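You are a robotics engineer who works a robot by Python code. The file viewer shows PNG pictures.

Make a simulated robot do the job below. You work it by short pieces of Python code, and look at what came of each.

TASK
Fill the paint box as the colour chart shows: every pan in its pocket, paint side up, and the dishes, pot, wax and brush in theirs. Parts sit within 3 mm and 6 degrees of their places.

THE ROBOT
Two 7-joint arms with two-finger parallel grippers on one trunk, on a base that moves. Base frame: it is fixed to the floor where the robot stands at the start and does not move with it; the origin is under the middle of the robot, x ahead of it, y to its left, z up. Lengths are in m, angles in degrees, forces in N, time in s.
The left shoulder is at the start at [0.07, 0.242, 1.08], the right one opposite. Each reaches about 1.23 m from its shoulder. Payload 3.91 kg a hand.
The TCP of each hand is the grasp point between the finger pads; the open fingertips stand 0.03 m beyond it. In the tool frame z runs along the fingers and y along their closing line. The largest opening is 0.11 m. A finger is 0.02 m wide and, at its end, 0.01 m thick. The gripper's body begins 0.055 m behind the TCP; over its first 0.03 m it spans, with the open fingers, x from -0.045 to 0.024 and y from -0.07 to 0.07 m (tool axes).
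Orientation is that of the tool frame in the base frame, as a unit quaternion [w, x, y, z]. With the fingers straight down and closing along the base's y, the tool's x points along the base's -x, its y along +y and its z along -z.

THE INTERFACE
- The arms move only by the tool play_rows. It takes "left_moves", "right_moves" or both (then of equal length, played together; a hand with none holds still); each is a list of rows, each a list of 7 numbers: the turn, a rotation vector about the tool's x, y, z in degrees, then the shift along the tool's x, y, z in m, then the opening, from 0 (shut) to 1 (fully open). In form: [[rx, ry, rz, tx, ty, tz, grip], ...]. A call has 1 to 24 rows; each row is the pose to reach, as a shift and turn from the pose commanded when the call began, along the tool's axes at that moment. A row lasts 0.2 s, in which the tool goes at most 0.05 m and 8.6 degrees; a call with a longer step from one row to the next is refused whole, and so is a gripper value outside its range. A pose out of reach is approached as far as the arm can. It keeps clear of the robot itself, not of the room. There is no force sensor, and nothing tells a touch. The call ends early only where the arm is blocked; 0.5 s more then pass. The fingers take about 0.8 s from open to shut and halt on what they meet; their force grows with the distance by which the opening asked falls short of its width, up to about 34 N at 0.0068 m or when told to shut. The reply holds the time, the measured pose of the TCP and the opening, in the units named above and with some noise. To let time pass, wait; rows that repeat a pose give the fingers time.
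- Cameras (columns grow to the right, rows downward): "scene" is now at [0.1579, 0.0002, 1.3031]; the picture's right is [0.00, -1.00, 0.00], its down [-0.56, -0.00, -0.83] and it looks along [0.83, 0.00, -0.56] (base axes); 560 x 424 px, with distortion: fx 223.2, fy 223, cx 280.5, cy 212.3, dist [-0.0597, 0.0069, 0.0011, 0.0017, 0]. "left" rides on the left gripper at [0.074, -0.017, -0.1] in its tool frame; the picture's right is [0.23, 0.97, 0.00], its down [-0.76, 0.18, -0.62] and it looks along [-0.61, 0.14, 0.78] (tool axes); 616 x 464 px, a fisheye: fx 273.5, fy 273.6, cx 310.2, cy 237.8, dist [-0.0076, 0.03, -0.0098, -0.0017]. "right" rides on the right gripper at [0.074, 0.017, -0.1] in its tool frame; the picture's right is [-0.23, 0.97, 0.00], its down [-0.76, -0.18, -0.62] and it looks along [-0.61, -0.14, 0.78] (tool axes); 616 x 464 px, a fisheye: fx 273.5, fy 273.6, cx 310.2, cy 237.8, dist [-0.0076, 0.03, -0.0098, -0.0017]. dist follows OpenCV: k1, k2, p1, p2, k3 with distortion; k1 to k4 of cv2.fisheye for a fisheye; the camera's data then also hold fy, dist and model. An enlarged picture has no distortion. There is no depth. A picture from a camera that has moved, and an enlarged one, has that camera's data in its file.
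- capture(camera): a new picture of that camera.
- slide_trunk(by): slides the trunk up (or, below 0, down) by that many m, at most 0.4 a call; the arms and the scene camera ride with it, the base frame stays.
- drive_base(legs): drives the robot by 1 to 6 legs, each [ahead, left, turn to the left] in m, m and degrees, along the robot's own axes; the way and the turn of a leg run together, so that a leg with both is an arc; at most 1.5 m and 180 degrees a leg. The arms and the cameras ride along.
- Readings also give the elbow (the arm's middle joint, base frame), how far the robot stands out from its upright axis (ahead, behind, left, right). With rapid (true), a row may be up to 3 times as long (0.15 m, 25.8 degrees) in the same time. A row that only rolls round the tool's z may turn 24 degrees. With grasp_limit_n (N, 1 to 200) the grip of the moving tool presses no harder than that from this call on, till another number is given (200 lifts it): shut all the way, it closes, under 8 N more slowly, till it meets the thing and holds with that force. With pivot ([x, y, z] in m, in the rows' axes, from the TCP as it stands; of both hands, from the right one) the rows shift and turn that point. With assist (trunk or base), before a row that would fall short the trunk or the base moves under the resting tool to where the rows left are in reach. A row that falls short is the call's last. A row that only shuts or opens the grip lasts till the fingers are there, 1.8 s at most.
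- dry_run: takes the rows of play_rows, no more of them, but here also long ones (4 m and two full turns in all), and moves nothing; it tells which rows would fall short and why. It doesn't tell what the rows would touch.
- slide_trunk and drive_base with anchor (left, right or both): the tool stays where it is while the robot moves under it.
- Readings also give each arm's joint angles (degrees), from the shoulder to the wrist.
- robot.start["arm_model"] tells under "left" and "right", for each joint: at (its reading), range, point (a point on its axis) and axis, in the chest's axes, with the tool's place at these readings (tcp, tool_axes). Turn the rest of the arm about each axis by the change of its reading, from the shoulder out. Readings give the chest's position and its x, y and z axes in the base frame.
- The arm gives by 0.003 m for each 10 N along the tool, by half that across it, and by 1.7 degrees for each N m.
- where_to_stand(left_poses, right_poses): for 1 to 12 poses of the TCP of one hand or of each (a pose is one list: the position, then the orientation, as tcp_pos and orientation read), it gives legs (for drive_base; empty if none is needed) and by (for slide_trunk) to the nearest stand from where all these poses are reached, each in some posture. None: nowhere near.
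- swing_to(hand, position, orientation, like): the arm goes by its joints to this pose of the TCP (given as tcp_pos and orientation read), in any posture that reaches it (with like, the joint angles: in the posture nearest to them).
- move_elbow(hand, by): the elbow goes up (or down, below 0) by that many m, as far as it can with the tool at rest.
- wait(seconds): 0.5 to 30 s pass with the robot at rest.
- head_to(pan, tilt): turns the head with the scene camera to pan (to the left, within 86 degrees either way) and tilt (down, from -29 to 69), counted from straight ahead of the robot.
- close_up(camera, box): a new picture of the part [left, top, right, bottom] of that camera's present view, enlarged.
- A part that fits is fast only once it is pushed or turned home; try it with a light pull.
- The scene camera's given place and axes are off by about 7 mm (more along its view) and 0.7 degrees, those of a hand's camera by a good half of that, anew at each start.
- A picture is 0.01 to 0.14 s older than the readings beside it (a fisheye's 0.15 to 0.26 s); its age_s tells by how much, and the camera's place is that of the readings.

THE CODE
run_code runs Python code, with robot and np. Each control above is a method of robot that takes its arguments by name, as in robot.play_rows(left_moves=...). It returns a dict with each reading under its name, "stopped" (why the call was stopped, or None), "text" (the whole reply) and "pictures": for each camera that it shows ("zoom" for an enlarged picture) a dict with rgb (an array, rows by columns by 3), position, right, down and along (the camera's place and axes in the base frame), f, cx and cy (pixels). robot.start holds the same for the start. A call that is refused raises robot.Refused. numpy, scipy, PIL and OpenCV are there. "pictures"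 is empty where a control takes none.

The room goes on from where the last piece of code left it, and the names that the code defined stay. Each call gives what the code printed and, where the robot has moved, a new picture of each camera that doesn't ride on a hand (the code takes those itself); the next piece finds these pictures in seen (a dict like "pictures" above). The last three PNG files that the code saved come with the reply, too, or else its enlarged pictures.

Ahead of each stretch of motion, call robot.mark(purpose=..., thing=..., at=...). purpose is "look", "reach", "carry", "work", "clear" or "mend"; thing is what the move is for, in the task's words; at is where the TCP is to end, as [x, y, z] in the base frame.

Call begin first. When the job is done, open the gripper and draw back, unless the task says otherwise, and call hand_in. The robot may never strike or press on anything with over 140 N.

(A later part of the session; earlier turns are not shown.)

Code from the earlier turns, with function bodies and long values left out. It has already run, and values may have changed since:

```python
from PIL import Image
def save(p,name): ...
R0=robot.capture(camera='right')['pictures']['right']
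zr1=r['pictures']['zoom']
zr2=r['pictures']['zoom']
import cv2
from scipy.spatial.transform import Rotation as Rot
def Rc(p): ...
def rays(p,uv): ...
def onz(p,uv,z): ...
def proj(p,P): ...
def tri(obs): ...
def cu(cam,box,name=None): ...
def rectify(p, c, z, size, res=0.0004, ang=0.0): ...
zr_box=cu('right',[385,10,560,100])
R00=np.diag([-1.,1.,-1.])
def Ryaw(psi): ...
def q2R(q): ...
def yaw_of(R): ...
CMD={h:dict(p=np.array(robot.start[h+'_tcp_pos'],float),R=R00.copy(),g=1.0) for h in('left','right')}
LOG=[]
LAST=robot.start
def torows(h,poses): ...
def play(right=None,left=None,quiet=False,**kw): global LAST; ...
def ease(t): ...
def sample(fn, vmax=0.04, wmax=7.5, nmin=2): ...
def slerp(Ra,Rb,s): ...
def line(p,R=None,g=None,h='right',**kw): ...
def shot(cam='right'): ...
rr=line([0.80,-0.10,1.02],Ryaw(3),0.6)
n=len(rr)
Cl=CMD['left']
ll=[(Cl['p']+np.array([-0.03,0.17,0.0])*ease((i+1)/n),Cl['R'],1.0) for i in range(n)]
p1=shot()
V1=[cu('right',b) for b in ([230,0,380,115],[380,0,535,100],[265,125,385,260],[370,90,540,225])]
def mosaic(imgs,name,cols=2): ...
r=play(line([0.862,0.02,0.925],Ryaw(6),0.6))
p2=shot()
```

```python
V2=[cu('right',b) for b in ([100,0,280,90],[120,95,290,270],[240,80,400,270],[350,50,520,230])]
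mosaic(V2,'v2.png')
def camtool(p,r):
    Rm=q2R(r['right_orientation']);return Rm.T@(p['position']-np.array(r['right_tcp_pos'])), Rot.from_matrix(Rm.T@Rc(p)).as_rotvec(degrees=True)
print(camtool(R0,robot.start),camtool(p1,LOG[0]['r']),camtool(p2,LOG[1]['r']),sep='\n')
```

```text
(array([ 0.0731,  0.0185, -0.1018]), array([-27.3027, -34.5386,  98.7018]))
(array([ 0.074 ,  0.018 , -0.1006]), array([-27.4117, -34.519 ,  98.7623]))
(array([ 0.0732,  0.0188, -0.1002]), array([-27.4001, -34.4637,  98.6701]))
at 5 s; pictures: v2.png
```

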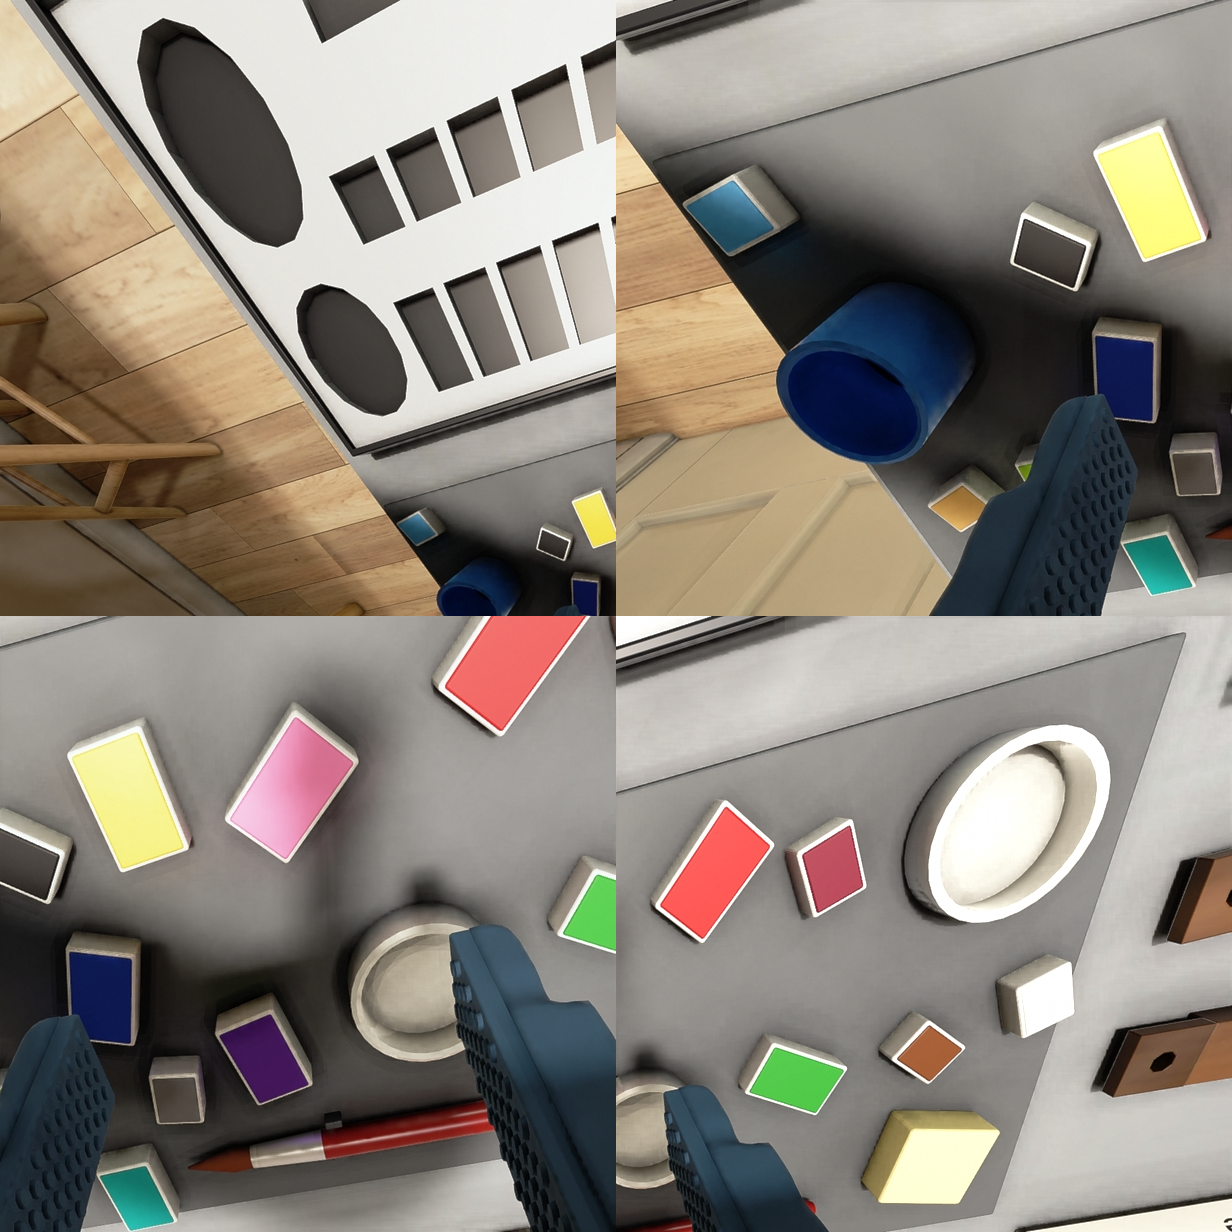

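```python
from scipy.optimize import least_squares
from scipy.ndimage import map_coordinates, gaussian_filter1d
def fix(p,d,e=None):
    # d: mount error in camera axes (rotvec rad, shift m); e: pose error of this stop, base axes
    R=Rc(p);U,_,Vt=np.linalg.svd(R);R=U@Vt
    pos=np.asarray(p['position'],float)+R@d[3:];R=R@Rot.from_rotvec(d[:3]).as_matrix()
    if e is not None: R=Rot.from_rotvec(e[:3]).as_matrix()@R;pos=pos+e[3:]
    q=dict(p);q.update(position=pos,right=R[:,0],down=R[:,1],along=R[:,2]);return q
def place(pose,loc):
    loc=np.asarray(loc,float).reshape(-1,3);c,s=np.cos(pose[3]),np.sin(pose[3])
    return np.c_[pose[0]+c*loc[:,0]-s*loc[:,1],pose[1]+s*loc[:,0]+c*loc[:,1],pose[2]+loc[:,2]]
Y7=89.1-25.5*7
bp=[(V1[0],(-16.5,Y7-10.1),(305,233)),(V1[0],(-16.5,Y7+10.1),(379,204)),(V1[0],(0,Y7+10.1),(391,281)),(V1[0],(0,Y7-10.1),(321,307)),
(V1[0],(16.2,Y7-10.1),(338,379)),(V1[0],(47.2,Y7+10.1),(426,477)),(V1[0],(47.2,Y7-10.1),(364,497)),(V1[0],(-49.5,-79.7),(343,18)),
(V1[1],(-47,147.4),(378,118)),(V1[1],(-47,113.4),(294,153)),(V1[1],(-13,113.4),(268,261)),(V1[1],(16.2,99.2),(221,348)),(V1[1],(47.2,99.2),(208,410)),(V1[1],(-49.5,79.7),(217,177)),
(V2[0],(-16.5,Y7-10.1),(329,177)),(V2[0],(-16.5,Y7+10.1),(374,155)),(V2[0],(0,Y7-10.1),(364,244)),(V2[0],(47.2,Y7+10.1),(473,380)),(V2[0],(47.2,Y7-10.1),(439,392)),
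(zr2,(-47,147.4),(462,201)),(zr2,(-13,113.4),(384,290)),(zr2,(16.2,Y7-10.1),(105,440)),(zr2,(47.2,Y7-10.1),(106,476)),(zr2,(-49.5,79.7),(353,243)),(zr2,(-49.5,-79.7),(131,341))]
pp=dict(yellow=[(zr1,(199,327)),(V1[3],(46,339)),(V2[1],(535,193)),(V2[2],(130,185))],
red=[(zr1,(327,269)),(V1[3],(255,256)),(V2[3],(99,256))],
pink=[(zr1,(247,317)),(V1[3],(131,328)),(V2[2],(292,172))],
green=[(zr1,(338,346)),(V1[3],(297,386)),(V2[3],(180,464))],
wine=[(zr1,(373,261)),(V1[3],(335,249)),(V2[3],(215,250))],
brown=[(zr1,(398,328)),(V1[3],(391,362)),(V2[3],(314,434))],
white=[(zr1,(448,303)),(V1[3],(475,321)),(V2[3],(427,379))],
sky=[(zr1,(63,347)),(V1[2],(133,124)),(V2[1],(108,216))],
black=[(zr1,(156,347)),(V1[2],(461,145)),(V2[1],(433,252))],
blue=[(zr1,(162,390)),(V2[1],(508,376)),(V2[2],(101,382))],
purple=[(zr1,(206,407)),(V2[2],(265,444))],
grey=[(zr1,(169,424)),(V2[1],(581,474)),(V2[2],(175,482))],
teal=[(V1[2],(490,509)),(V2[1],(541,565)),(V2[2],(133,580))],
ochre=[(V1[2],(276,447)),(V2[1],(341,509))],
lime=[(V1[2],(391,403))],orange=[(V1[2],(314,533))])
names=list(pp)
def res0(x):
    d=x[:6];bx=x[6:10];sc=x[10];zt=x[11];o=[]
    for p,l,uv in bp: o+=list(proj(fix(p,d),place(bx,[l[0]*1e-3*sc,l[1]*1e-3*sc,0]))[0]-uv)
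    for i,n in enumerate(names):
        for p,uv in pp[n]: o+=list(proj(fix(p,d),[x[12+2*i],x[13+2*i],zt])[0]-uv)
    return np.r_[o,d[:3]/0.006,d[3:]/0.004]
x0=np.r_[np.zeros(6),0.704,0.02,0.814,0.1,1,0.813,np.concatenate([onz(*pp[n][0],0.813)[0,:2] for n in names])]
s=least_squares(res0,x0,x_scale=0.001);x=s.x
print('rms',np.sqrt(np.mean(s.fun**2)),'d',np.degrees(x[:3]),x[3:6]*1000,'box',x[6:9],np.degrees(x[9]),x[10],'zt',x[11])
for i,n in enumerate(names):print(n,x[12+2*i:14+2*i])
print(s.fun.round(1))
```

```text
rms 1.292867029488839 d [-0.2501  0.2436 -0.0717] [ 1.3169 -3.3303 -4.2245] box [0.6993 0.0177 0.8179] 5.853607711392917 1.0319746941746613 zt 0.8229441858203185
yellow [ 0.8298 -0.0108]
red [0.8073 0.0841]
pink [0.8318 0.0304]
green [0.8769 0.1194]
wine [0.81   0.1187]
brown [0.8713 0.1646]
white [0.8565 0.1969]
sky [ 0.8211 -0.1297]
black [ 0.8416 -0.0442]
blue [ 0.8835 -0.0324]
purple [0.9116 0.0138]
grey [ 0.9235 -0.0173]
teal [ 0.9661 -0.0417]
ochre [ 0.9298 -0.1082]
lime [ 0.9196 -0.0704]
orange [ 0.9673 -0.1007]
[ 0.6 -1.7 -0.4 -1.   1.6  1.9  1.6  1.7 -0.2 -0.6  0.5 -0.5 -0.2 -0.2  1.8  1.5  0.3 -1.1  0.2 -0.1 -0.8  1.   0.9 -0.8 -0.3  2.8  1.   0.6 -0.4 -0.7 -0.6
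  0.1 -0.7  0.5 -0.1 -0.9 -1.5 -1.2  0.6 -2.8 -3.1  0.6 -2.6  1.3 -4.2  0.8 -1.3 -0.8 -3.  -0.8 -1.4 -0.3  3.2 -0.4 -0.3  1.7 -0.9 -1.1 -0.3  0.7  2.9 -1.2
 -1.8  0.7  0.3  0.7  1.9  0.5 -1.  -0.2  0.4  0.9 -0.2 -0.8 -0.   0.2 -0.6  1.3  0.8 -2.1 -0.3  0.8 -0.2  0.3  2.  -1.5 -1.3  1.   1.2 -2.2 -0.  -0.9 -0.7
  1.5 -2.6  1.3 -1.3 -0.7  2.2 -0.7 -0.5  2.3  2.4 -0.2 -2.4  0.1 -0.9  1.1  0.5  1.2 -0.1 -1.7 -0.8  1.2  0.3 -0.5  0.9  1.9 -2.1 -1.5  1.7  0.8  0.  -1.9
 -1.5 -0.1  1.3  2.3 -0.6 -0.5  0.7  0.4 -0.   0.  -0.  -0.  -0.7  0.7 -0.2  0.3 -0.8 -1.1]
at 5 s; pictures: none, as the robot has not moved
```

```python
PAR={};PRI={}
def setp(n,v,s=None,m=None):
    PAR[n]=float(v)
    if s is not None: PRI[n]=(float(v if m is None else m),s)
DN=['d%d'%i for i in range(6)]
for i in range(6): setp(DN[i],x[i],0.007 if i<3 else 0.004,0)
for n,v in zip(['bx','by','bz','bw'],x[6:10]): setp(n,v,1)
sc=x[10]*1e-3
for n,v in dict(pitch=25.5,LX=31.7,Lh=15.5,SX=-8.3,Sh=8.25,Ph=10.1,BX=-43.6,Bh=5.9,BY=0,Bl=79.7,WX=-30,WY=130.4,Wh=17,PX=26.9,PY=130.4,Pr=19.8,D1X=27,D2X=-29.7,DY=-130.3,Dr=22.5).items(): setp(n,v*sc,0.01)
PRI['LX']=(PAR['LX'],1e-5)
setp('zt',x[11],1)
setp('pLh',0.0135,.01);setp('pWh',0.008,.01);setp('pSh',0.0063,.01)
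LARGE='yellow orange red pink purple blue teal green'.split();SMALL='white ochre brown lime sky wine grey black'.split()
def rect(cx,cy,hx,hy,n=8,z=0,f=0.75):
    t=np.linspace(-f,f,n);o=np.ones(n)
    P=np.r_[np.c_[cx+hx*o,cy+t*hy],np.c_[cx-hx*o,cy+t*hy],np.c_[cx+t*hx,cy+hy*o],np.c_[cx+t*hx,cy-hy*o]]
    N=np.repeat(np.array([[1,0],[-1,0],[0,1],[0,-1.]]),n,0)
    return np.c_[P,np.full(len(P),z)],np.c_[N,np.zeros(len(N))]
def circ(cx,cy,r,n=48,z=0):
    a=(np.arange(n)+.5)*2*np.pi/n;N=np.c_[np.cos(a),np.sin(a),0*a]
    return N*r+[cx,cy,z],N
def pocket_c(n,Q=None):
    Q=Q or PAR
    if n in LARGE: return Q['LX'],(3.5-LARGE.index(n))*Q['pitch']
    if n in SMALL: return Q['SX'],(3.5-SMALL.index(n))*Q['pitch']
    return dict(brush=(Q['BX'],Q['BY']),wax=(Q['WX'],Q['WY']),pot=(Q['PX'],Q['PY']),dish1=(Q['D1X'],Q['DY']),dish2=(Q['D2X'],Q['DY']))[n]
def pocket_loc(n,Q):
    c=pocket_c(n,Q)
    if n in LARGE: return rect(*c,Q['Lh'],Q['Ph'])
    if n in SMALL: return rect(*c,Q['Sh'],Q['Ph'])
    if n=='brush': return rect(*c,Q['Bh'],Q['Bl'],n=16,f=0.85)
    if n=='wax': return rect(*c,Q['Wh'],Q['Wh'],n=10)
    return circ(*c,Q['Pr'] if n=='pot' else Q['Dr'])
POCK=LARGE+SMALL+['brush','wax','pot','dish1','dish2']
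def bpose(Q=None): Q=Q or PAR; return [Q['bx'],Q['by'],Q['bz'],Q['bw']]
def world(pose,PN): return place(pose,PN[0]),place([0,0,0,pose[3]],PN[1])
def f_box(Q):
    L=[pocket_loc(n,Q) for n in POCK]
    return world(bpose(Q),(np.concatenate([l[0] for l in L]),np.concatenate([l[1] for l in L])))
BOXID=np.concatenate([[n]*len(pocket_loc(n,PAR)[0]) for n in POCK])
def f_paint(n):
    # local X = the axis the fingers close along (long axis of a large pan, short axis of a small one)
    return lambda Q: world([Q[n+'x'],Q[n+'y'],Q['zt'],Q[n+'w']],rect(0,0,Q['pLh'] if n in LARGE else Q['pSh'],Q['pWh'],n=10))
STOPS={}
def stop_of(p):
    k=tuple(np.r_[p['position'],p['right'],p['along']].round(4))
    if k not in STOPS:
        STOPS[k]='s%d_'%len(STOPS)
        for i in range(6): setp(STOPS[k]+str(i),0,np.radians(0.03) if i<3 else 0.0002)
    return STOPS[k]
def cam(p,Q=None):
    Q=Q or PAR;s=stop_of(p)
    return fix(p,np.array([Q[n] for n in DN]),np.array([Q[s+str(i)] for i in range(6)]))
def chan(p,mode):
    a=np.asarray(p['rgb']).astype(np.float32)
    return a.mean(2) if mode=='lum' else a.min(2) if mode=='min' else a[...,mode] if isinstance(mode,int) else mode(a)
def edges(c,P,N,w,mode='lum',sign=1,thr=4,sig=1.0):
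    I=chan(c,mode);H,W=I.shape
    uv=proj(c,P);T=np.cross([0,0,1.],N);
    T[np.linalg.norm(T,axis=1)<1e-6]=[1,0,0]
    tv=proj(c,P+T*1e-4)-uv;tv/=np.linalg.norm(tv,axis=1)[:,None]
    n=np.c_[-tv[:,1],tv[:,0]];dn=((proj(c,P+N*1e-4)-uv)*n).sum(1);n*=np.sign(dn)[:,None];ppm=np.abs(dn)/1e-4
    front=((P-c['position'])@c['along'])>0.01
    idx=[];ob=[]
    for i in range(len(P)):
        wp=max(2.5,w*ppm[i])
        if not(front[i] and wp+3<uv[i,0]<W-wp-4 and wp+3<uv[i,1]<H-wp-4): continue
        s=np.arange(-wp-2,wp+2,0.25)
        pr=np.mean([map_coordinates(I,[uv[i,1]+s*n[i,1]+k*tv[i,1],uv[i,0]+s*n[i,0]+k*tv[i,0]],order=1,mode='nearest') for k in(-2,-1,0,1,2)],0)
        g=sign*gaussian_filter1d(pr,sig*4,order=1)*4
        j=8+np.argmax(g[8:-8])
        if j==8 or j==len(g)-9 or g[j]<thr: continue
        dj=0.5*(g[j-1]-g[j+1])/(g[j-1]-2*g[j]+g[j+1]-1e-9)
        idx.append(i);ob.append(uv[i]+n[i]*(s[j]+dj*0.25))
    idx=np.array(idx,int)
    return dict(idx=idx,uv=np.array(ob).reshape(-1,2),n=n[idx],ppm=ppm[idx])
def observe(p,f,w,mask=None,**kw):
    P,N=f(PAR);o=edges(cam(p),P,N,w,**kw)
    if mask is not None:
        k=np.asarray(mask)[o['idx']];o={a:b[k] for a,b in o.items()}
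    o.update(p=p,f=f);return o
def oresid(o,Q,cache=None):
    if cache is None: cache={}
    if id(o['f']) not in cache: cache[id(o['f'])]=o['f'](Q)[0]
    if id(o['p']) not in cache: cache[id(o['p'])]=cam(o['p'],Q)
    return ((proj(cache[id(o['p'])],cache[id(o['f'])][o['idx']])-o['uv'])*o['n']).sum(1)
def solve(obs,free,sig=1.0,cov=False):
    obs=[o for o in obs if len(o['idx'])>0]
    def fun(v):
        Q=dict(PAR);Q.update(zip(free,v));ca={}
        r=np.concatenate([oresid(o,Q,ca)/sig*o.get('wt',1) for o in obs])
        r=np.sign(r)*np.sqrt(np.log1p(r*r)) # cauchy
        return np.r_[r,[(Q[n]-PRI[n][0])/PRI[n][1] for n in free if n in PRI]]
    s=least_squares(fun,[PAR[n] for n in free],x_scale=1e-3,diff_step=None,max_nfev=25)
    PAR.update(zip(free,map(float,s.x)))
    if cov: return dict(zip(free,np.sqrt(np.diag(np.linalg.pinv(s.jac.T@s.jac)))))
def overlay(p,obs=(),extra=(),up=1):
    im=np.asarray(p['rgb']).astype(np.uint8).copy()
    if up>1: im=cv2.resize(im,None,fx=up,fy=up,interpolation=cv2.INTER_CUBIC)
    def dot(u,col,r=1.2):
        if np.all(np.abs(u)<5000): cv2.circle(im,tuple(int(round(((a+.5)*up-.5)*16)) for a in u),int(r*16),col,-1,cv2.LINE_AA,4)
    for o in obs:
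        if o['p'] is p and len(o['idx']):
            for u in o['uv']: dot(u,(255,0,0))
            for u in proj(cam(p),o['f'](PAR)[0][o['idx']]): dot(u,(0,255,0),0.9)
    for P in extra:
        for u in proj(cam(p),P): dot(u,(0,255,255),0.9)
    return im
# initial yaw of pans from a rectified top view
for i,n in enumerate(names): setp(n+'x',x[12+2*i],1);setp(n+'y',x[13+2*i],1);setp(n+'w',0,10)
for n in names:
    if n=='white': continue
    p=pp[n][-1][0];img,bk=rectify(cam(p),[PAR[n+'x'],PAR[n+'y']],PAR['zt'],(0.05,0.05),0.0002)
    img=cv2.GaussianBlur(img,(0,0),1);m=np.zeros((252,252),np.uint8)
    cv2.floodFill(img.copy(),m,(125,125),0,(3,3,3),(3,3,3),4|cv2.FLOODFILL_MASK_ONLY|(1<<8))
    pts=np.argwhere(m[1:-1,1:-1])[:,::-1].astype(np.float32);rc=cv2.minAreaRect(pts);b=np.array([bk(*q) for q in cv2.boxPoints(rc)])
    e1,e2=b[1]-b[0],b[2]-b[1]
    if np.linalg.norm(e1)<np.linalg.norm(e2): e1,e2=e2,e1
    e=e1 if n in LARGE else e2;w=(np.arctan2(e[1],e[0])+np.pi/2)%np.pi-np.pi/2
    PAR[n+'w']=w;print(n,np.linalg.norm(e1).round(4),np.linalg.norm(e2).round(4),np.degrees(w).round(1))
```

```text
yellow 0.0289 0.0178 11.6
red 0.0277 0.0165 -38.7
pink 0.0281 0.0168 -41.6
green 0.0279 0.0169 66.6
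wine 0.0166 0.0125 -65.5
brown 0.016 0.0126 -35.1
sky 0.0176 0.0136 15.6
black 0.0172 0.0129 -32.3
blue 0.0498 0.0498 -90.0
purple 0.0284 0.0173 18.7
grey 0.0182 0.0141 86.4
teal 0.0282 0.0174 8.7
ochre 0.0173 0.0133 27.6
lime 0.0175 0.0134 5.5
orange 0.0277 0.0167 57.8
at 5 s; pictures: none, as the robot has not moved
```

```python
PAR['bluew']=np.radians(-15);PAR['pLh']=0.014;PAR['pWh']=0.0085;PAR['pSh']=0.0065
FP={n:f_paint(n) for n in LARGE+SMALL}
boxviews=[zr_box,zr1,V1[0],V1[1],V1[3],V2[0]]
panviews={n:[q[0] for q in pp[n]] for n in names if n!='white'}
for p in boxviews+V1+V2: stop_of(p)
BOXP=['bx','by','bz','bw','pitch','Lh','SX','Sh','Ph','BX','Bh','BY','Bl','WX','WY','Wh','PX','PY','Pr','D1X','D2X','DY','Dr']
PANP=[n+k for n in panviews for k in 'xyw']+['zt','pLh','pWh','pSh']
def stopP(): return [s+str(i) for s in STOPS.values() for i in range(6)]
import time
for w in (0.002,0.001):
    t0=time.time()
    OBS=[observe(p,f_box,w) for p in boxviews]+[observe(p,FP[n],w*0.8,mode='min') for n in panviews for p in panviews[n]]
    sd=solve(OBS,DN+BOXP+PANP+stopP(),sig=1.0 if w>0.001 else 0.5,cov=True)
    print(time.time()-t0,[np.median(np.abs(oresid(o,PAR))).round(2) for o in OBS if len(o['idx'])])
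def show(ns,sd=None):
    print(', '.join('%s=%.2f'%(n,np.degrees(PAR[n]) if (n[-1]=='w' or (n[-1] in '012' and n[0] in 'ds' and len(n)>1 and n not in('dish1','dish2'))) else PAR[n]*1000)+('' if sd is None or n not in sd else '(%.2f)'%(sd[n]*1000)) for n in ns))
show(DN,sd);show(BOXP,sd);show(PANP[-4:],sd);show(stopP())
mosaic([overlay(p,OBS) for p in (V1[0],V1[3],V2[2],V2[3])],'o.png')
```

```text
11.61885666847229 [np.float64(0.12), np.float64(0.12), np.float64(0.17), np.float64(0.13), np.float64(0.13), np.float64(0.1), np.float64(0.83), np.float64(0.41), np.float64(0.38), np.float64(0.49), np.float64(0.47), np.float64(0.18), np.float64(0.09), np.float64(0.74), np.float64(0.06), np.float64(0.35), np.float64(0.59), np.float64(0.27), np.float64(0.09), np.float64(0.44), np.float64(0.06), np.float64(0.1), np.float64(0.49), np.float64(0.23), np.float64(0.06), np.float64(1.28), np.float64(0.32), np.float64(0.03), np.float64(0.58), np.float64(0.18), np.float64(0.11), np.float64(0.6), np.float64(0.07), np.float64(0.06), np.float64(0.58), np.float64(0.05), np.float64(0.75), np.float64(0.09), np.float64(0.09), np.float64(0.09), np.float64(0.14), np.float64(0.1), np.float64(0.05), np.float64(0.07), np.float64(0.13), np.float64(0.04)]
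15.505587100982666 [np.float64(0.12), np.float64(0.13), np.float64(0.14), np.float64(0.12), np.float64(0.14), np.float64(0.1), np.float64(0.82), np.float64(0.17), np.float64(0.32), np.float64(0.44), np.float64(0.47), np.float64(0.09), np.float64(0.1), np.float64(0.71), np.float64(0.07), np.float64(0.33), np.float64(0.61), np.float64(0.24), np.float64(0.06), np.float64(0.44), np.float64(0.11), np.float64(0.1), np.float64(0.5), np.float64(0.17), np.float64(0.05), np.float64(0.9), np.float64(0.29), np.float64(0.06), np.float64(0.55), np.float64(0.14), np.float64(0.1), np.float64(0.59), np.float64(0.08), np.float64(0.05), np.float64(0.56), np.float64(0.04), np.float64(0.78), np.float64(0.08), np.float64(0.07), np.float64(0.11), np.float64(0.13), np.float64(0.08), np.float64(0.06), np.float64(0.09), np.float64(0.12), np.float64(0.03)]
d0=-0.48(0.55), d1=0.47(1.10), d2=0.00(1.32), d3=3.32(3.84), d4=3.91(3.59), d5=1.56(3.78)
bx=710.07(3.37), by=18.67(3.74), bz=820.15(4.00), bw=6.06(1.65), pitch=26.09(0.03), Lh=15.89(0.02), SX=-8.42(0.05), Sh=8.36(0.01), Ph=10.34(0.01), BX=-44.54(0.09), Bh=6.10(0.03), BY=-0.02(0.03), Bl=81.54(0.09), WX=-30.51(0.08), WY=133.53(0.16), Wh=17.32(0.04), PX=27.72(0.05), PY=133.55(0.16), Pr=20.42(0.04), D1X=27.66(0.03), D2X=-30.50(0.07), DY=-133.46(0.14), Dr=23.00(0.03)
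zt=825.16(4.00), pLh=14.43(0.02), pWh=8.90(0.01), pSh=6.91(0.01)
s0_0=-0.04, s0_1=-0.00, s0_2=-0.03, s0_3=-0.11, s0_4=-0.40, s0_5=0.82, s1_0=0.05, s1_1=-0.00, s1_2=0.03, s1_3=0.18, s1_4=0.91, s1_5=-1.09, s2_0=-0.01, s2_1=0.00, s2_2=0.00, s2_3=-0.06, s2_4=-0.51, s2_5=0.26
at 5 s; pictures: o.png
```

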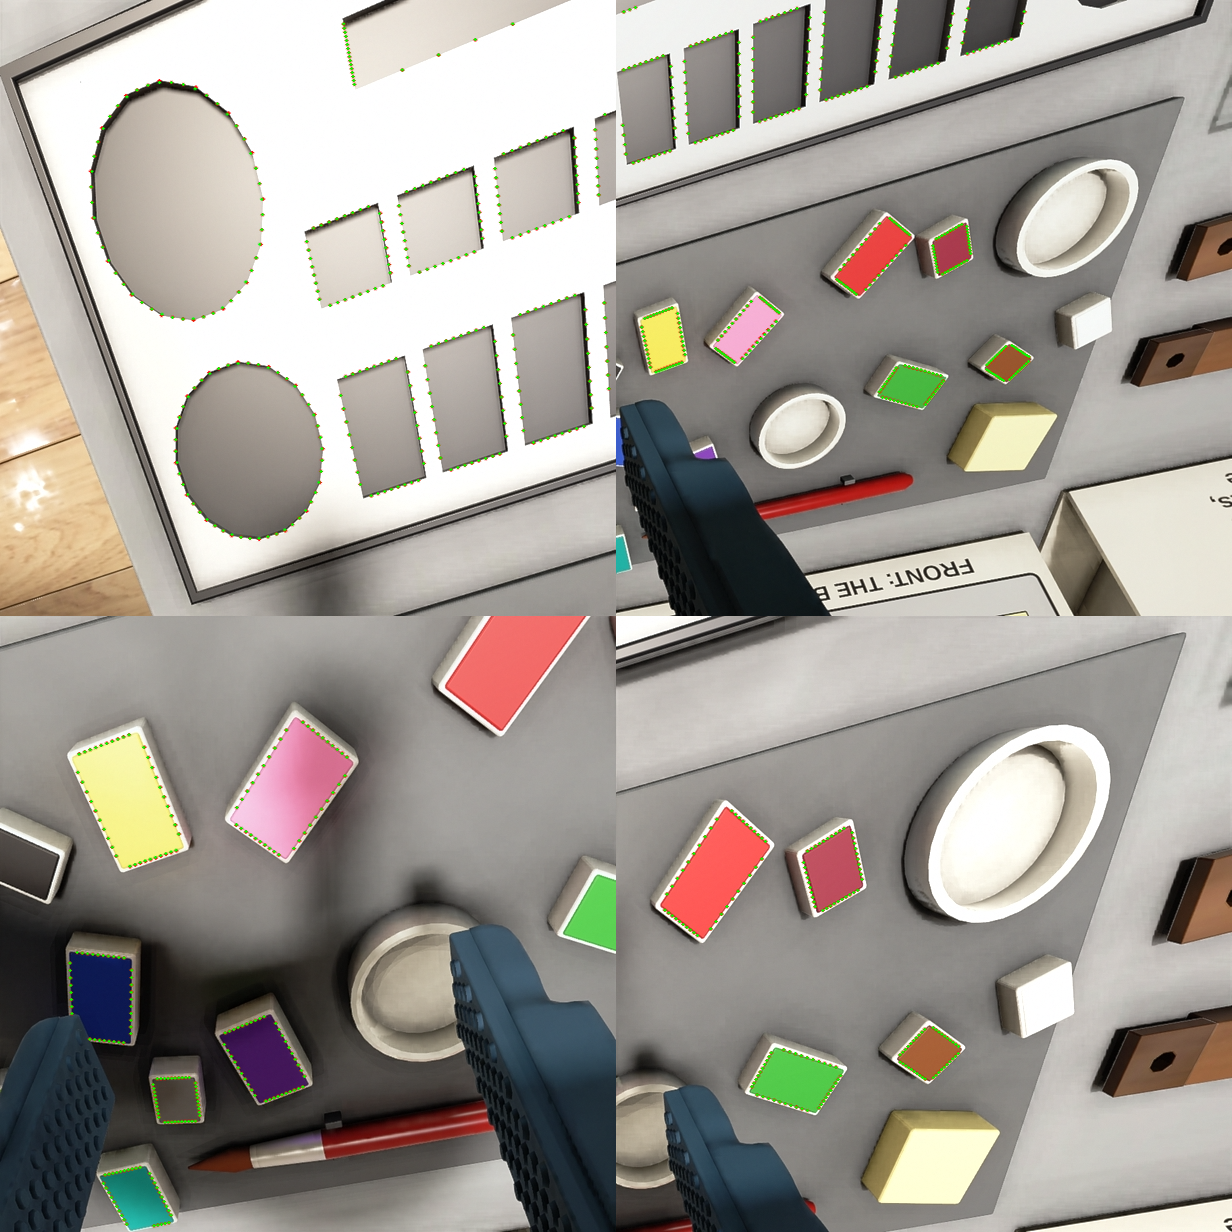

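```python
def solve(obs,free,sig=1.0,cov=True,it=8,extra=None):
    obs=[o for o in obs if len(o['idx'])>0];free=list(free)
    wt=np.concatenate([np.full(len(o['idx']),o.get('wt',1.)) for o in obs])
    def fun(Q):
        ca={};return np.concatenate([oresid(o,Q,ca) for o in obs])/sig
    for k in range(it):
        r=fun(PAR)
        if k<3 or k==it-2:
            J=np.empty((len(r),len(free)))
            for j,n in enumerate(free):
                Q=dict(PAR);Q[n]+=1e-6;J[:,j]=(fun(Q)-r)/1e-6
        w=wt**2/(1+(r/(3 if k<2 else 1.5))**2)
        A=J.T@(J*w[:,None]);b=-J.T@(w*r)
        for j,n in enumerate(free):
            m,s=PRI.get(n,(PAR[n],1.));A[j,j]+=1/s**2;b[j]+=(m-PAR[n])/s**2
        dx=np.linalg.solve(A,b)
        for j,n in enumerate(free): PAR[n]+=float(dx[j])
    return dict(zip(free,np.sqrt(np.diag(np.linalg.inv(A)))))
for s in STOPS.values():
    for i in range(6): PRI[s+str(i)]=(0,np.radians(0.06) if i<3 else 0.0005)
for w in (0.001,0.001):
    t0=time.time()
    OBS=[observe(p,f_box,w) for p in boxviews]+[observe(p,FP[n],w,mode='min') for n in panviews for p in panviews[n]]
    sd=solve(OBS,DN+BOXP+PANP+stopP(),sig=0.4)
    print(time.time()-t0,np.array([np.median(np.abs(oresid(o,PAR))).round(2) for o in OBS if len(o['idx'])]))
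show(DN,sd);show(BOXP,sd);show(PANP[-4:],sd);show(stopP())
F1=cu('right',[195,180,265,260]);F2=cu('right',[360,150,430,230])
mosaic([F1,F2],'f.png')
```

```text
5.161458969116211 [0.12 0.11 0.14 0.11 0.13 0.1  0.8  0.18 0.34 0.45 0.46 0.07 0.11 0.66 0.08 0.33 0.62 0.23 0.07 0.44 0.12 0.11 0.5  0.16 0.05 0.9  0.3  0.05 0.56 0.14 0.1
 0.6  0.07 0.04 0.58 0.04 0.83 0.08 0.08 0.12 0.12 0.07 0.06 0.09 0.12 0.03]
5.688281774520874 [0.12 0.12 0.14 0.11 0.13 0.1  0.8  0.18 0.34 0.45 0.46 0.07 0.1  0.65 0.07 0.33 0.61 0.24 0.07 0.44 0.12 0.11 0.5  0.16 0.05 0.91 0.3  0.05 0.56 0.14 0.1
 0.6  0.07 0.04 0.58 0.04 0.82 0.08 0.08 0.12 0.12 0.07 0.06 0.09 0.12 0.03]
d0=-0.49(0.70), d1=0.44(1.65), d2=0.03(1.99), d3=0.12(3.92), d4=0.37(3.87), d5=0.10(3.93)
bx=706.06(3.79), by=16.02(3.87), bz=819.39(4.05), bw=6.02(2.45), pitch=26.06(0.05), Lh=15.87(0.03), SX=-8.38(0.08), Sh=8.35(0.02), Ph=10.33(0.02), BX=-44.46(0.16), Bh=6.10(0.02), BY=-0.03(0.03), Bl=81.44(0.17), WX=-30.43(0.13), WY=133.36(0.27), Wh=17.30(0.04), PX=27.73(0.04), PY=133.40(0.27), Pr=20.40(0.05), D1X=27.67(0.03), D2X=-30.42(0.13), DY=-133.30(0.27), Dr=22.98(0.05)
zt=824.42(4.05), pLh=14.41(0.03), pWh=8.88(0.02), pSh=6.90(0.02)
s0_0=-0.02, s0_1=0.01, s0_2=-0.03, s0_3=-0.13, s0_4=-0.42, s0_5=0.86, s1_0=0.06, s1_1=0.00, s1_2=0.04, s1_3=0.29, s1_4=0.90, s1_5=-1.19, s2_0=-0.03, s2_1=-0.02, s2_2=-0.00, s2_3=-0.16, s2_4=-0.48, s2_5=0.33
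at 5 s; pictures: f.png
```

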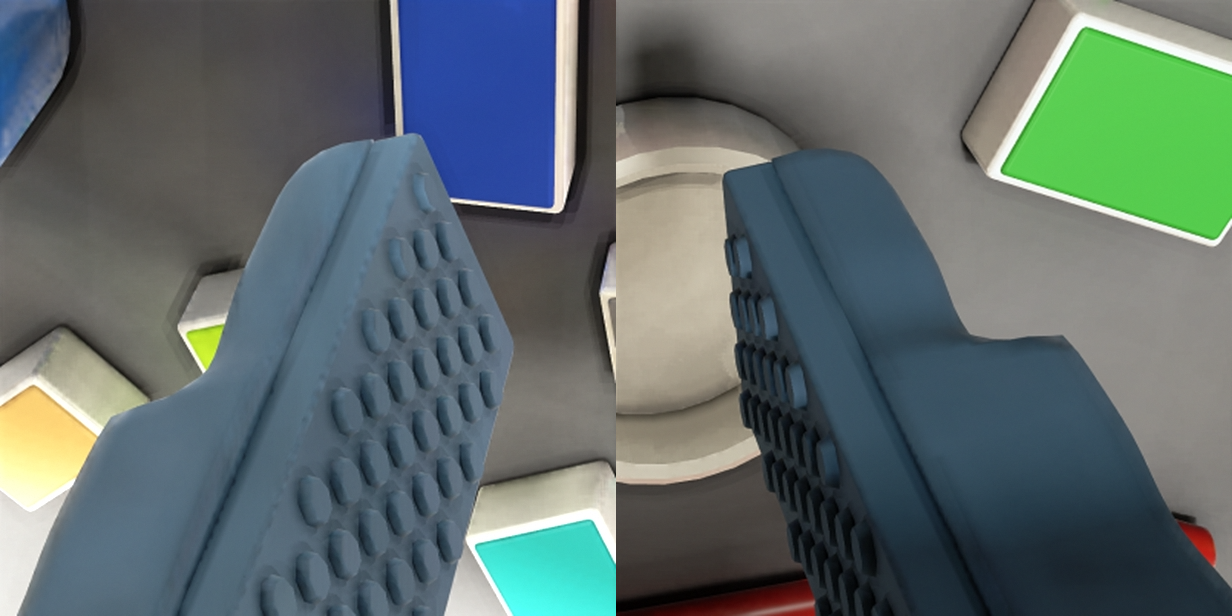

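```python
r=robot.wait(seconds=0.5);print(r['text'])
F1b=cu('right',[195,180,265,260]);F2b=cu('right',[360,150,430,230])
print({k:v for k,v in F1.items() if k!='rgb'});print({k:v for k,v in F1b.items() if k!='rgb'})
print(camtool(F1b,r))
a=chan(F2,'lum')[20:250,350:600];b=chan(F2b,'lum')[20:250,350:600]
print(cv2.phaseCorrelate(a.astype(float),b.astype(float)),F2['f'])
```

```text
clock: 5.1
left_tcp_pos: [0.6238, 0.4436, 1.0566]
left_orientation: [-0.001, 0.0, 1.0, 0.001]
left_grip_width: 0.1103
left_joint angles: [91.5, 73.6, -70.8, 117.4, -80.2, 107.8, -134.6]
left_elbow: [0.2563, 0.7502, 1.0954]
right_tcp_pos: [0.859, 0.0195, 0.9278]
right_orientation: [0.0, -0.052, 0.999, -0.003]
right_grip_width: 0.066
right_joint angles: [93.4, 21.9, -89.8, 84.3, -87.6, 91.5, -123.5]
right_elbow: [0.5877, -0.4093, 1.1112]
trunk travel left (down, up): [-0.525, 0.415]
robot x, y, heading: [0.0008, 0.0031, 0.2]
stands out: [0.915, 0.27, 0.844, 0.486]
chest position: [0.0105, 0.0025, 1.0771]
chest axes: [[1.0, 0.0001, -0.0095], [-0.0001, 1.0, -0.0033], [0.0095, 0.0033, 0.9999]]
head pan, tilt: [0.0, 33.6]
{'position': array([0.784 , 0.0311, 1.0278]), 'right': array([ 0.1232,  0.9924, -0.0058]), 'down': array([ 0.7764, -0.0927,  0.6235]), 'along': array([ 0.6181, -0.0814, -0.7818]), 'f': 1955.0, 'cx': 916.5, 'cy': 446.6, 'age_s': 0.191}
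{'position': array([0.7841, 0.0311, 1.028 ]), 'right': array([ 0.1231,  0.9924, -0.0057]), 'down': array([ 0.7761, -0.0926,  0.6239]), 'along': array([ 0.6185, -0.0812, -0.7815]), 'f': 1955.0, 'cx': 916.5, 'cy': 446.6, 'age_s': 0.199}
(array([ 0.0733,  0.0187, -0.1003]), array([-27.4284, -34.4811,  98.6579]))
((-2.8370243112809987, 3.94562450986281), 0.4677664052167757) 1879.3
at 5 s; pictures: scene, 043_zoom.png, 044_zoom.png
```

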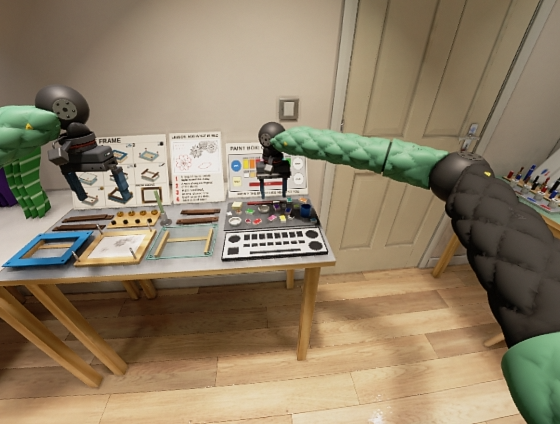

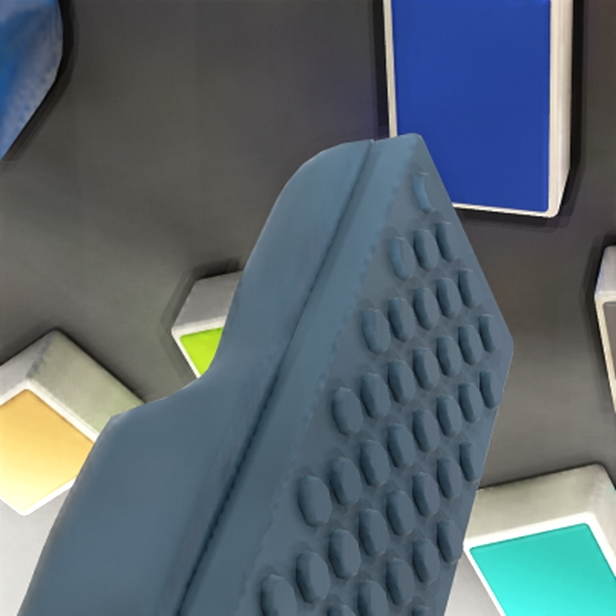

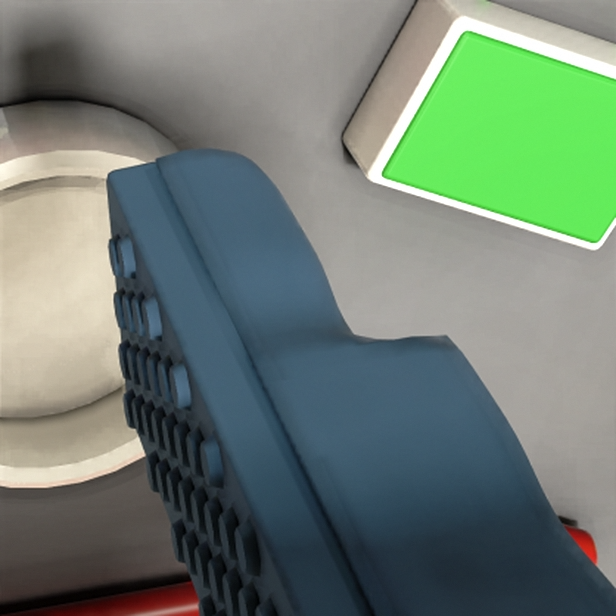

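```python
# nominal camera in tool frame
RCT=Rot.from_rotvec([-27.39,-34.50,98.70],degrees=True).as_matrix(); print(RCT.T)
PCT=np.array([0.074,0.017,-0.1])
def toolcam(p,Q=None):
    Q=Q or PAR;q=dict(p);q.update(position=PCT,right=RCT[:,0],down=RCT[:,1],along=RCT[:,2])
    return fix(q,np.array([Q[n] for n in DN]))
def crop(p,c,h=40,up=6):
    im=np.asarray(p['rgb']).astype(np.uint8);im=cv2.copyMakeBorder(im,h,h,h,h,cv2.BORDER_CONSTANT)
    im=cv2.resize(im[c[1]:c[1]+2*h,c[0]:c[0]+2*h],None,fx=up,fy=up,interpolation=cv2.INTER_CUBIC)
    cv2.drawMarker(im,(h*up+up//2,h*up+up//2),(255,0,0),cv2.MARKER_CROSS,10,1);return im
for p,uv in [(F1b,(416,134)),(F1b,(513,347)),(F1b,(373,140)),(F2b,(108,177)),(F2b,(157,161)),(zr1,(52,415))]:
    print(uv,onz(toolcam(p),uv,0.03)*1000)
mosaic([crop(F1b,(416,134)),crop(F1b,(513,347)),crop(F2b,(108,177)),crop(zr1,(52,415))],'f.png')
```

```text
[[-0.2263  0.9741  0.0002]
 [-0.7621 -0.1769 -0.6229]
 [-0.6067 -0.1411  0.7823]]
(416, 134) [[  8.9158 -35.7558  30.    ]]
(513, 347) [[-11.6    -35.5584  30.    ]]
(373, 140) [[  9.1631 -39.1258  30.    ]]
(108, 177) [[ 8.9434 35.6584 30.    ]]
(157, 161) [[ 9.3891 39.2611 30.    ]]
(52, 415) [[10.082  59.0254 30.    ]]
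at 5 s; pictures: f.png
```

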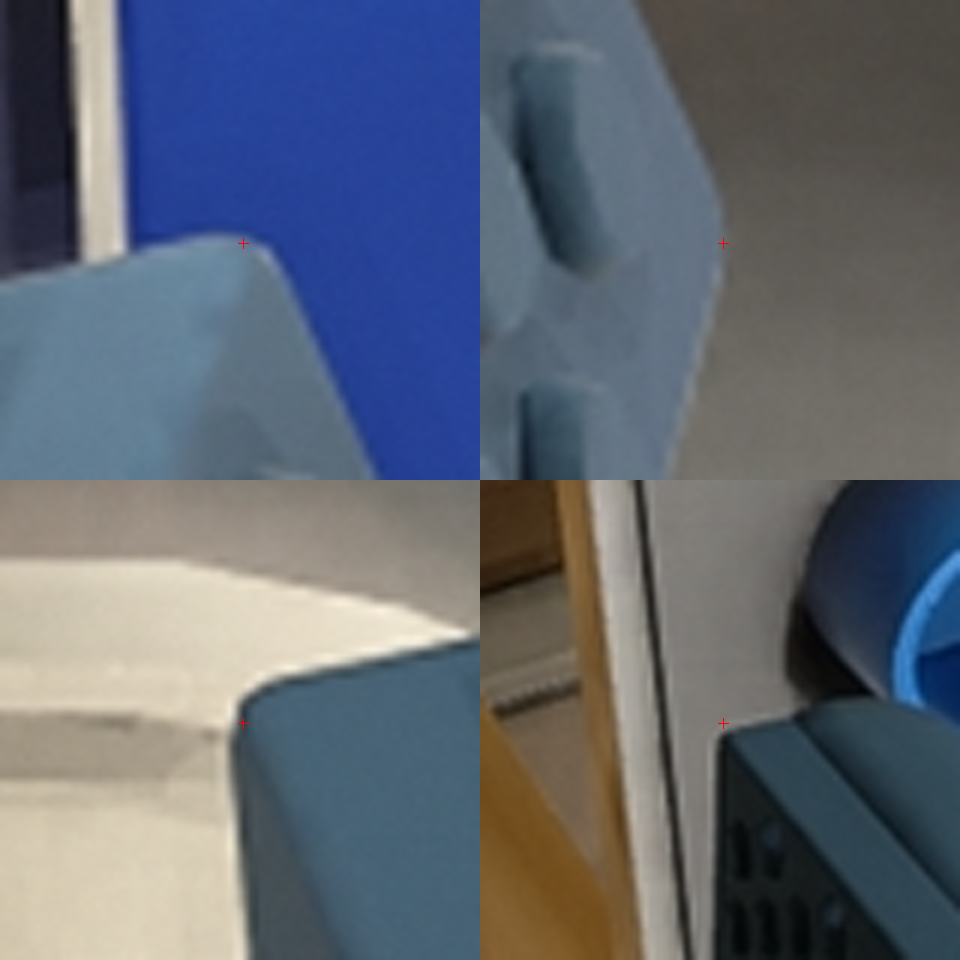

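```python
dd=RCT.T@np.array([-0.0023,-0.00085,0.0063])
for i in range(3): setp(DN[3+i],dd[i],0.00005)
PAR['bz']-=0.0062;PAR['zt']-=0.0062
sh=Rc(p1)@(dd-np.array([0.00012,0.00037,0.0001]))
PAR['bx']+=sh[0];PAR['by']+=sh[1]
for n in names: PAR[n+'x']+=sh[0];PAR[n+'y']+=sh[1]
sd=solve(OBS,DN+BOXP+PANP+stopP(),sig=0.4)
show(DN,sd);show(BOXP,sd);show(PANP,None)
C=cam
print('tray FL',tri([(C(zr1),(510,170)),(C(V1[3]),(568,97)),(C(V2[3]),(570,17))]))
print('tray BL',tri([(C(zr1),(410,401)),(C(V1[3]),(431,475)),(C(V2[3]),(377,596))]))
print('tray FR',tri([(C(zr1),(35,333)),(C(V1[2]),(43,63)),(C(V2[1]),(38,159))]))
for n,o in dict(waxa=[(zr1,(388,359)),(V1[3],(384,405)),(V2[3],(296,501))],waxb=[(zr1,(426,375)),(V1[3],(441,414)),(V2[3],(383,515))],waxc=[(zr1,(404,391)),(V1[3],(407,470)),(V2[3],(343,587))],waxd=[(zr1,(365,395)),(V1[3],(347,470)),(V2[3],(261,586))],
  dishB=[(zr1,(447,240)),(V1[3],(457,218)),(V2[3],(403,209))],dishA=[(zr1,(270,378)),(V1[3],(185,430)),(V2[2],(425,376))],pot=[(zr1,(102,400)),(V1[2],(265,316)),(V2[1],(238,400))]).items():
    print(n,tri([(C(p),uv) for p,uv in o]))
V2b=[cu('right',b) for b in ([440,50,525,130],[440,125,525,230],[400,60,460,115])]
mosaic(V2b+[cu('right',[290,195,400,260])],'v.png')
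```

```text
d0=-0.49(0.70), d1=0.43(1.49), d2=0.04(1.78), d3=-0.31(0.05), d4=-2.02(0.05), d5=6.44(0.05)
bx=708.05(0.40), by=15.27(0.39), bz=812.81(0.64), bw=6.02(2.16), pitch=26.07(0.05), Lh=15.87(0.03), SX=-8.39(0.08), Sh=8.35(0.02), Ph=10.33(0.02), BX=-44.49(0.14), Bh=6.10(0.02), BY=-0.03(0.03), Bl=81.48(0.15), WX=-30.46(0.12), WY=133.42(0.25), Wh=17.31(0.04), PX=27.73(0.04), PY=133.46(0.25), Pr=20.41(0.04), D1X=27.67(0.02), D2X=-30.45(0.12), DY=-133.36(0.24), Dr=22.99(0.04)
yellowx=838.49, yellowy=-13.13, yelloww=11.59, redx=816.25, redy=81.33, redw=-38.81, pinkx=840.50, pinky=27.57, pinkw=-41.81, greenx=884.89, greeny=116.36, greenw=66.04, winex=819.00, winey=116.46, winew=-65.55, brownx=880.17, browny=161.93, brownw=-35.44, skyx=829.49, skyy=-129.93, skyw=15.77, blackx=849.93, blacky=-45.51, blackw=-32.49, bluex=891.94, bluey=-34.70, bluew=-14.15, purplex=919.37, purpley=11.10, purplew=18.47, greyx=931.36, greyy=-19.71, greyw=85.76, tealx=973.84, tealy=-42.80, tealw=8.77, ochrex=936.54, ochrey=-108.31, ochrew=27.46, limex=926.54, limey=-71.40, limew=6.56, orangex=974.45, orangey=-101.37, orangew=57.84, zt=817.85, pLh=14.41, pWh=8.89, pSh=6.90
tray FL (array([0.7786, 0.2015, 0.8056]), array([0.0007, 0.0004, 0.0003]))
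tray BL (array([0.9661, 0.2224, 0.8054]), array([0.0003, 0.0007, 0.0005]))
tray FR (array([ 0.8148, -0.1517,  0.8045]), array([0.0006, 0.0008, 0.0003]))
waxa (array([0.9042, 0.1628, 0.821 ]), array([0.0022, 0.0022, 0.0014]))
waxb (array([0.9241, 0.2064, 0.8134]), array([0.0101, 0.0051, 0.0051]))
waxc (array([0.9393, 0.1837, 0.8305]), array([0.0011, 0.0012, 0.0008]))
waxd (array([0.9381, 0.1545, 0.8254]), array([0.0009, 0.0003, 0.0007]))
dishB (array([0.8144, 0.1657, 0.8189]), array([0.0004, 0.0006, 0.0008]))
dishA (array([0.8996, 0.0611, 0.8217]), array([0.0009, 0.0005, 0.0005]))
pot (array([ 0.8748, -0.1031,  0.8463]), array([0.0004, 0.0004, 0.0004]))
at 5 s; pictures: v.png
```

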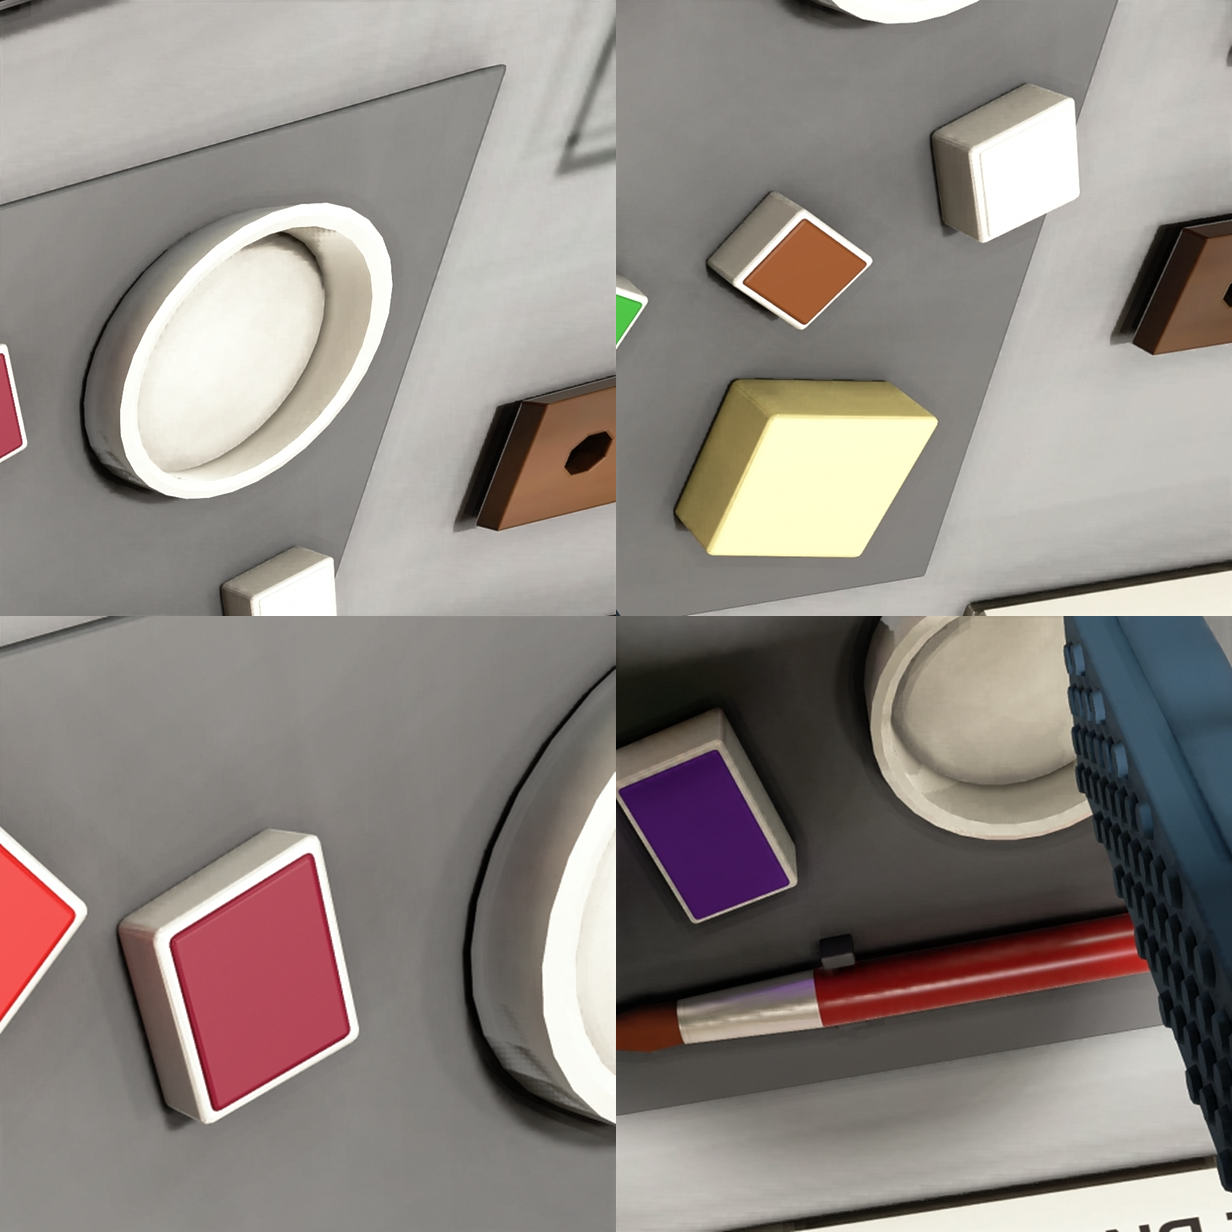

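```python
for p in V2b: stop_of(p)
for s in STOPS.values():
    for i in range(6): PRI[s+str(i)]=(0,np.radians(0.06) if i<3 else 0.0005)
for i in range(6): PAR['s3_%d'%i]=PAR['s2_%d'%i]
c=cam(V2b[1]);q=onz(c,[(356,152),(459,97),(464,197),(367,243)],PAR['zt']);print(q,np.linalg.norm(q-np.roll(q,1,0),axis=1))
e=q[1]-q[0];e2=q[2]-q[1];print(np.degrees(np.arctan2(e[1],e[0])),np.degrees(np.arctan2(e2[1],e2[0])))
qw=onz(c,[(154,413),(323,418),(244,557),(91,555)],0.8253);print(qw,np.linalg.norm(qw-np.roll(qw,1,0),axis=1))
e=qw[3]-qw[0];print(np.degrees(np.arctan2(e[1],e[0])))
c=cam(V2b[2]);qq=onz(c,[(152,316),(318,216),(360,421),(206,509)],PAR['zt']-0.0003);print(qq,np.linalg.norm(qq-np.roll(qq,1,0),axis=1))
for z in (0.8053,0.8063): print(onz(c,[(118,306),(270,211),(168,490)],z))
```

```text
[[0.8617 0.1846 0.8178]
 [0.8543 0.1985 0.8178]
 [0.8721 0.2071 0.8178]
 [0.8788 0.1931 0.8178]] [0.0191 0.0157 0.0198 0.0155]
117.8919052060877 25.841645279298614
[[0.9059 0.1592 0.8253]
 [0.9111 0.1928 0.8253]
 [0.9444 0.1887 0.8253]
 [0.9399 0.1555 0.8253]] [0.0342 0.034  0.0336 0.0335]
-6.15148627965105
[[0.8134 0.1048 0.8175]
 [0.8071 0.1193 0.8175]
 [0.8252 0.1275 0.8175]
 [0.8315 0.1133 0.8175]] [0.02   0.0159 0.0198 0.0156]
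[[0.8137 0.1056 0.8053]
 [0.8073 0.1197 0.8053]
 [0.8318 0.1137 0.8053]]
[[0.8136 0.1052 0.8063]
 [0.8072 0.1193 0.8063]
 [0.8316 0.1133 0.8063]]
at 5 s; pictures: none, as the robot has not moved
```

```python
setp('whitex',q[:,0].mean(),1);setp('whitey',q[:,1].mean(),1);setp('whitew',np.radians(116.5-180),10)
setp('waxx',qw[:,0].mean(),1);setp('waxy',qw[:,1].mean(),1);setp('waxw',np.radians(-7.3),10);setp('waxz',0.8253,1);setp('waxh',0.0169,1)
for n,v in dict(dishA=(0.8996,0.0611),dishB=(0.8144,0.1657),pot=(0.8748,-0.1031)).items(): setp(n+'x',v[0],1);setp(n+'y',v[1],1);setp(n+'w',0,1)
setp('dishz',0.820,1);setp('dishr',0.0226,1);setp('potz',0.846,1);setp('potr',0.020,1);setp('dishi',0.0195,1);setp('poti',0.017,1)
def f_round(n,k,r): return lambda Q: circ(Q[n+'x'],Q[n+'y'],Q[k+r],n=64,z=Q[k+'z'])
FR={n:f_round(n,n[:4] if n!='pot' else n,'r') for n in('dishA','dishB','pot')}
FRi={n:f_round(n,n[:4] if n!='pot' else n,'i') for n in('dishA','dishB','pot')}
FW=lambda Q: world([Q['waxx'],Q['waxy'],Q['waxz'],Q['waxw']],rect(0,0,Q['waxh'],Q['waxh'],n=12))
for w in(0.0015,0.0008):
    O2=[observe(p,FR['dishB'],w,sign=-1) for p in(zr1,V1[3],V2[3])]+[observe(p,FR['dishA'],w,sign=-1) for p in(zr1,V1[3],V2[2])]+[observe(p,FR['pot'],w,sign=-1,mode=2) for p in(zr1,V1[2],V2[1])]+[observe(p,FW,w,sign=-1,mode=0) for p in(zr1,V1[3],V2[3])]
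    OP=[n+k for n in FR for k in 'xy']+['dishz','dishr','potz','potr','waxx','waxy','waxz','waxw','waxh']
    sd=solve(O2,OP,sig=0.5)
show(OP,sd)
mosaic([overlay(p,O2) for p in (V1[2],V1[3],V2[2],V2[3])],'o.png')
b0=onz(cam(zr1),(330,407),0.813)[0];b1=onz(cam(zr1),(161,453),0.813)[0];print(b0,b1,np.linalg.norm(b1-b0))
print(tri([(cam(zr1),(161,453)),(cam(V2[2]),(190,551))]),tri([(cam(zr1),(330,407)),(cam(V1[3]),(298,480))]))
import matplotlib;matplotlib.use('Agg');import matplotlib.pyplot as plt
def outline(n):
    pose=[PAR[n+'x'],PAR[n+'y'],0,PAR[n+'w']]
    if n in FR: return circ(pose[0],pose[1],PAR['potr' if n=='pot' else 'dishr'],64)[0][:,:2]
    hx,hy=(0.0169,0.0169) if n=='wax' else (0.0155,0.01) if n in LARGE else (0.008,0.01)
    return place(pose,[[hx,hy,0],[hx,-hy,0],[-hx,-hy,0],[-hx,hy,0]])[:,:2]
ITEMS=LARGE+SMALL+['wax','pot','dishA','dishB']
def fingers(c,w,half,gap=0.004):
    return [place([c[0],c[1],0,w],[[s*(half+gap),.01,0],[s*(half+gap+.0105),.01,0],[s*(half+gap+.0105),-.01,0],[s*(half+gap),-.01,0]])[:,:2] for s in(1,-1)]
fig,ax=plt.subplots(figsize=(13,8))
for n in ITEMS:
    o=outline(n);ax.fill(-o[:,1],o[:,0],alpha=.5);ax.text(-PAR[n+'y'],PAR[n+'x'],n,ha='center')
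    if n in LARGE+SMALL:
        for f in fingers([PAR[n+'x'],PAR[n+'y']],PAR[n+'w'],0.0155 if n in LARGE else 0.008): ax.fill(-f[:,1],f[:,0],fill=False,ec='k')
ax.plot([-b0[1],-b1[1]],[b0[0],b1[0]],'r',lw=22,alpha=.5,solid_capstyle='butt');ax.set_aspect('equal');fig.savefig('map.png',dpi=90,bbox_inches='tight')
```

```text
dishAx=900.40(0.06), dishAy=61.62(0.04), dishBx=815.04(0.03), dishBy=163.91(0.07), potx=874.97(0.06), poty=-102.97(0.03), dishz=821.88(0.09), dishr=22.58(0.02), potz=848.50(0.11), potr=20.03(0.02), waxx=925.86(0.20), waxy=175.23(0.24), waxz=823.63(0.30), waxw=-7.70(3.18), waxh=17.11(0.03)
[0.9503 0.1375 0.813 ] [ 0.9662 -0.0206  0.813 ] 0.15888909022425388
(array([ 0.9647, -0.0216,  0.8142]), array([0.0006, 0.0006])) (array([0.9519, 0.14  , 0.8103]), array([0.0001, 0.0001]))
Traceback (most recent call last):
  File "code22", line 18, in <module>
    import matplotlib;matplotlib.use('Agg');import matplotlib.pyplot as plt
    ^^^^^^^^^^^^^^^^^
ModuleNotFoundError: No module named 'matplotlib'
at 5 s; pictures: o.png
```

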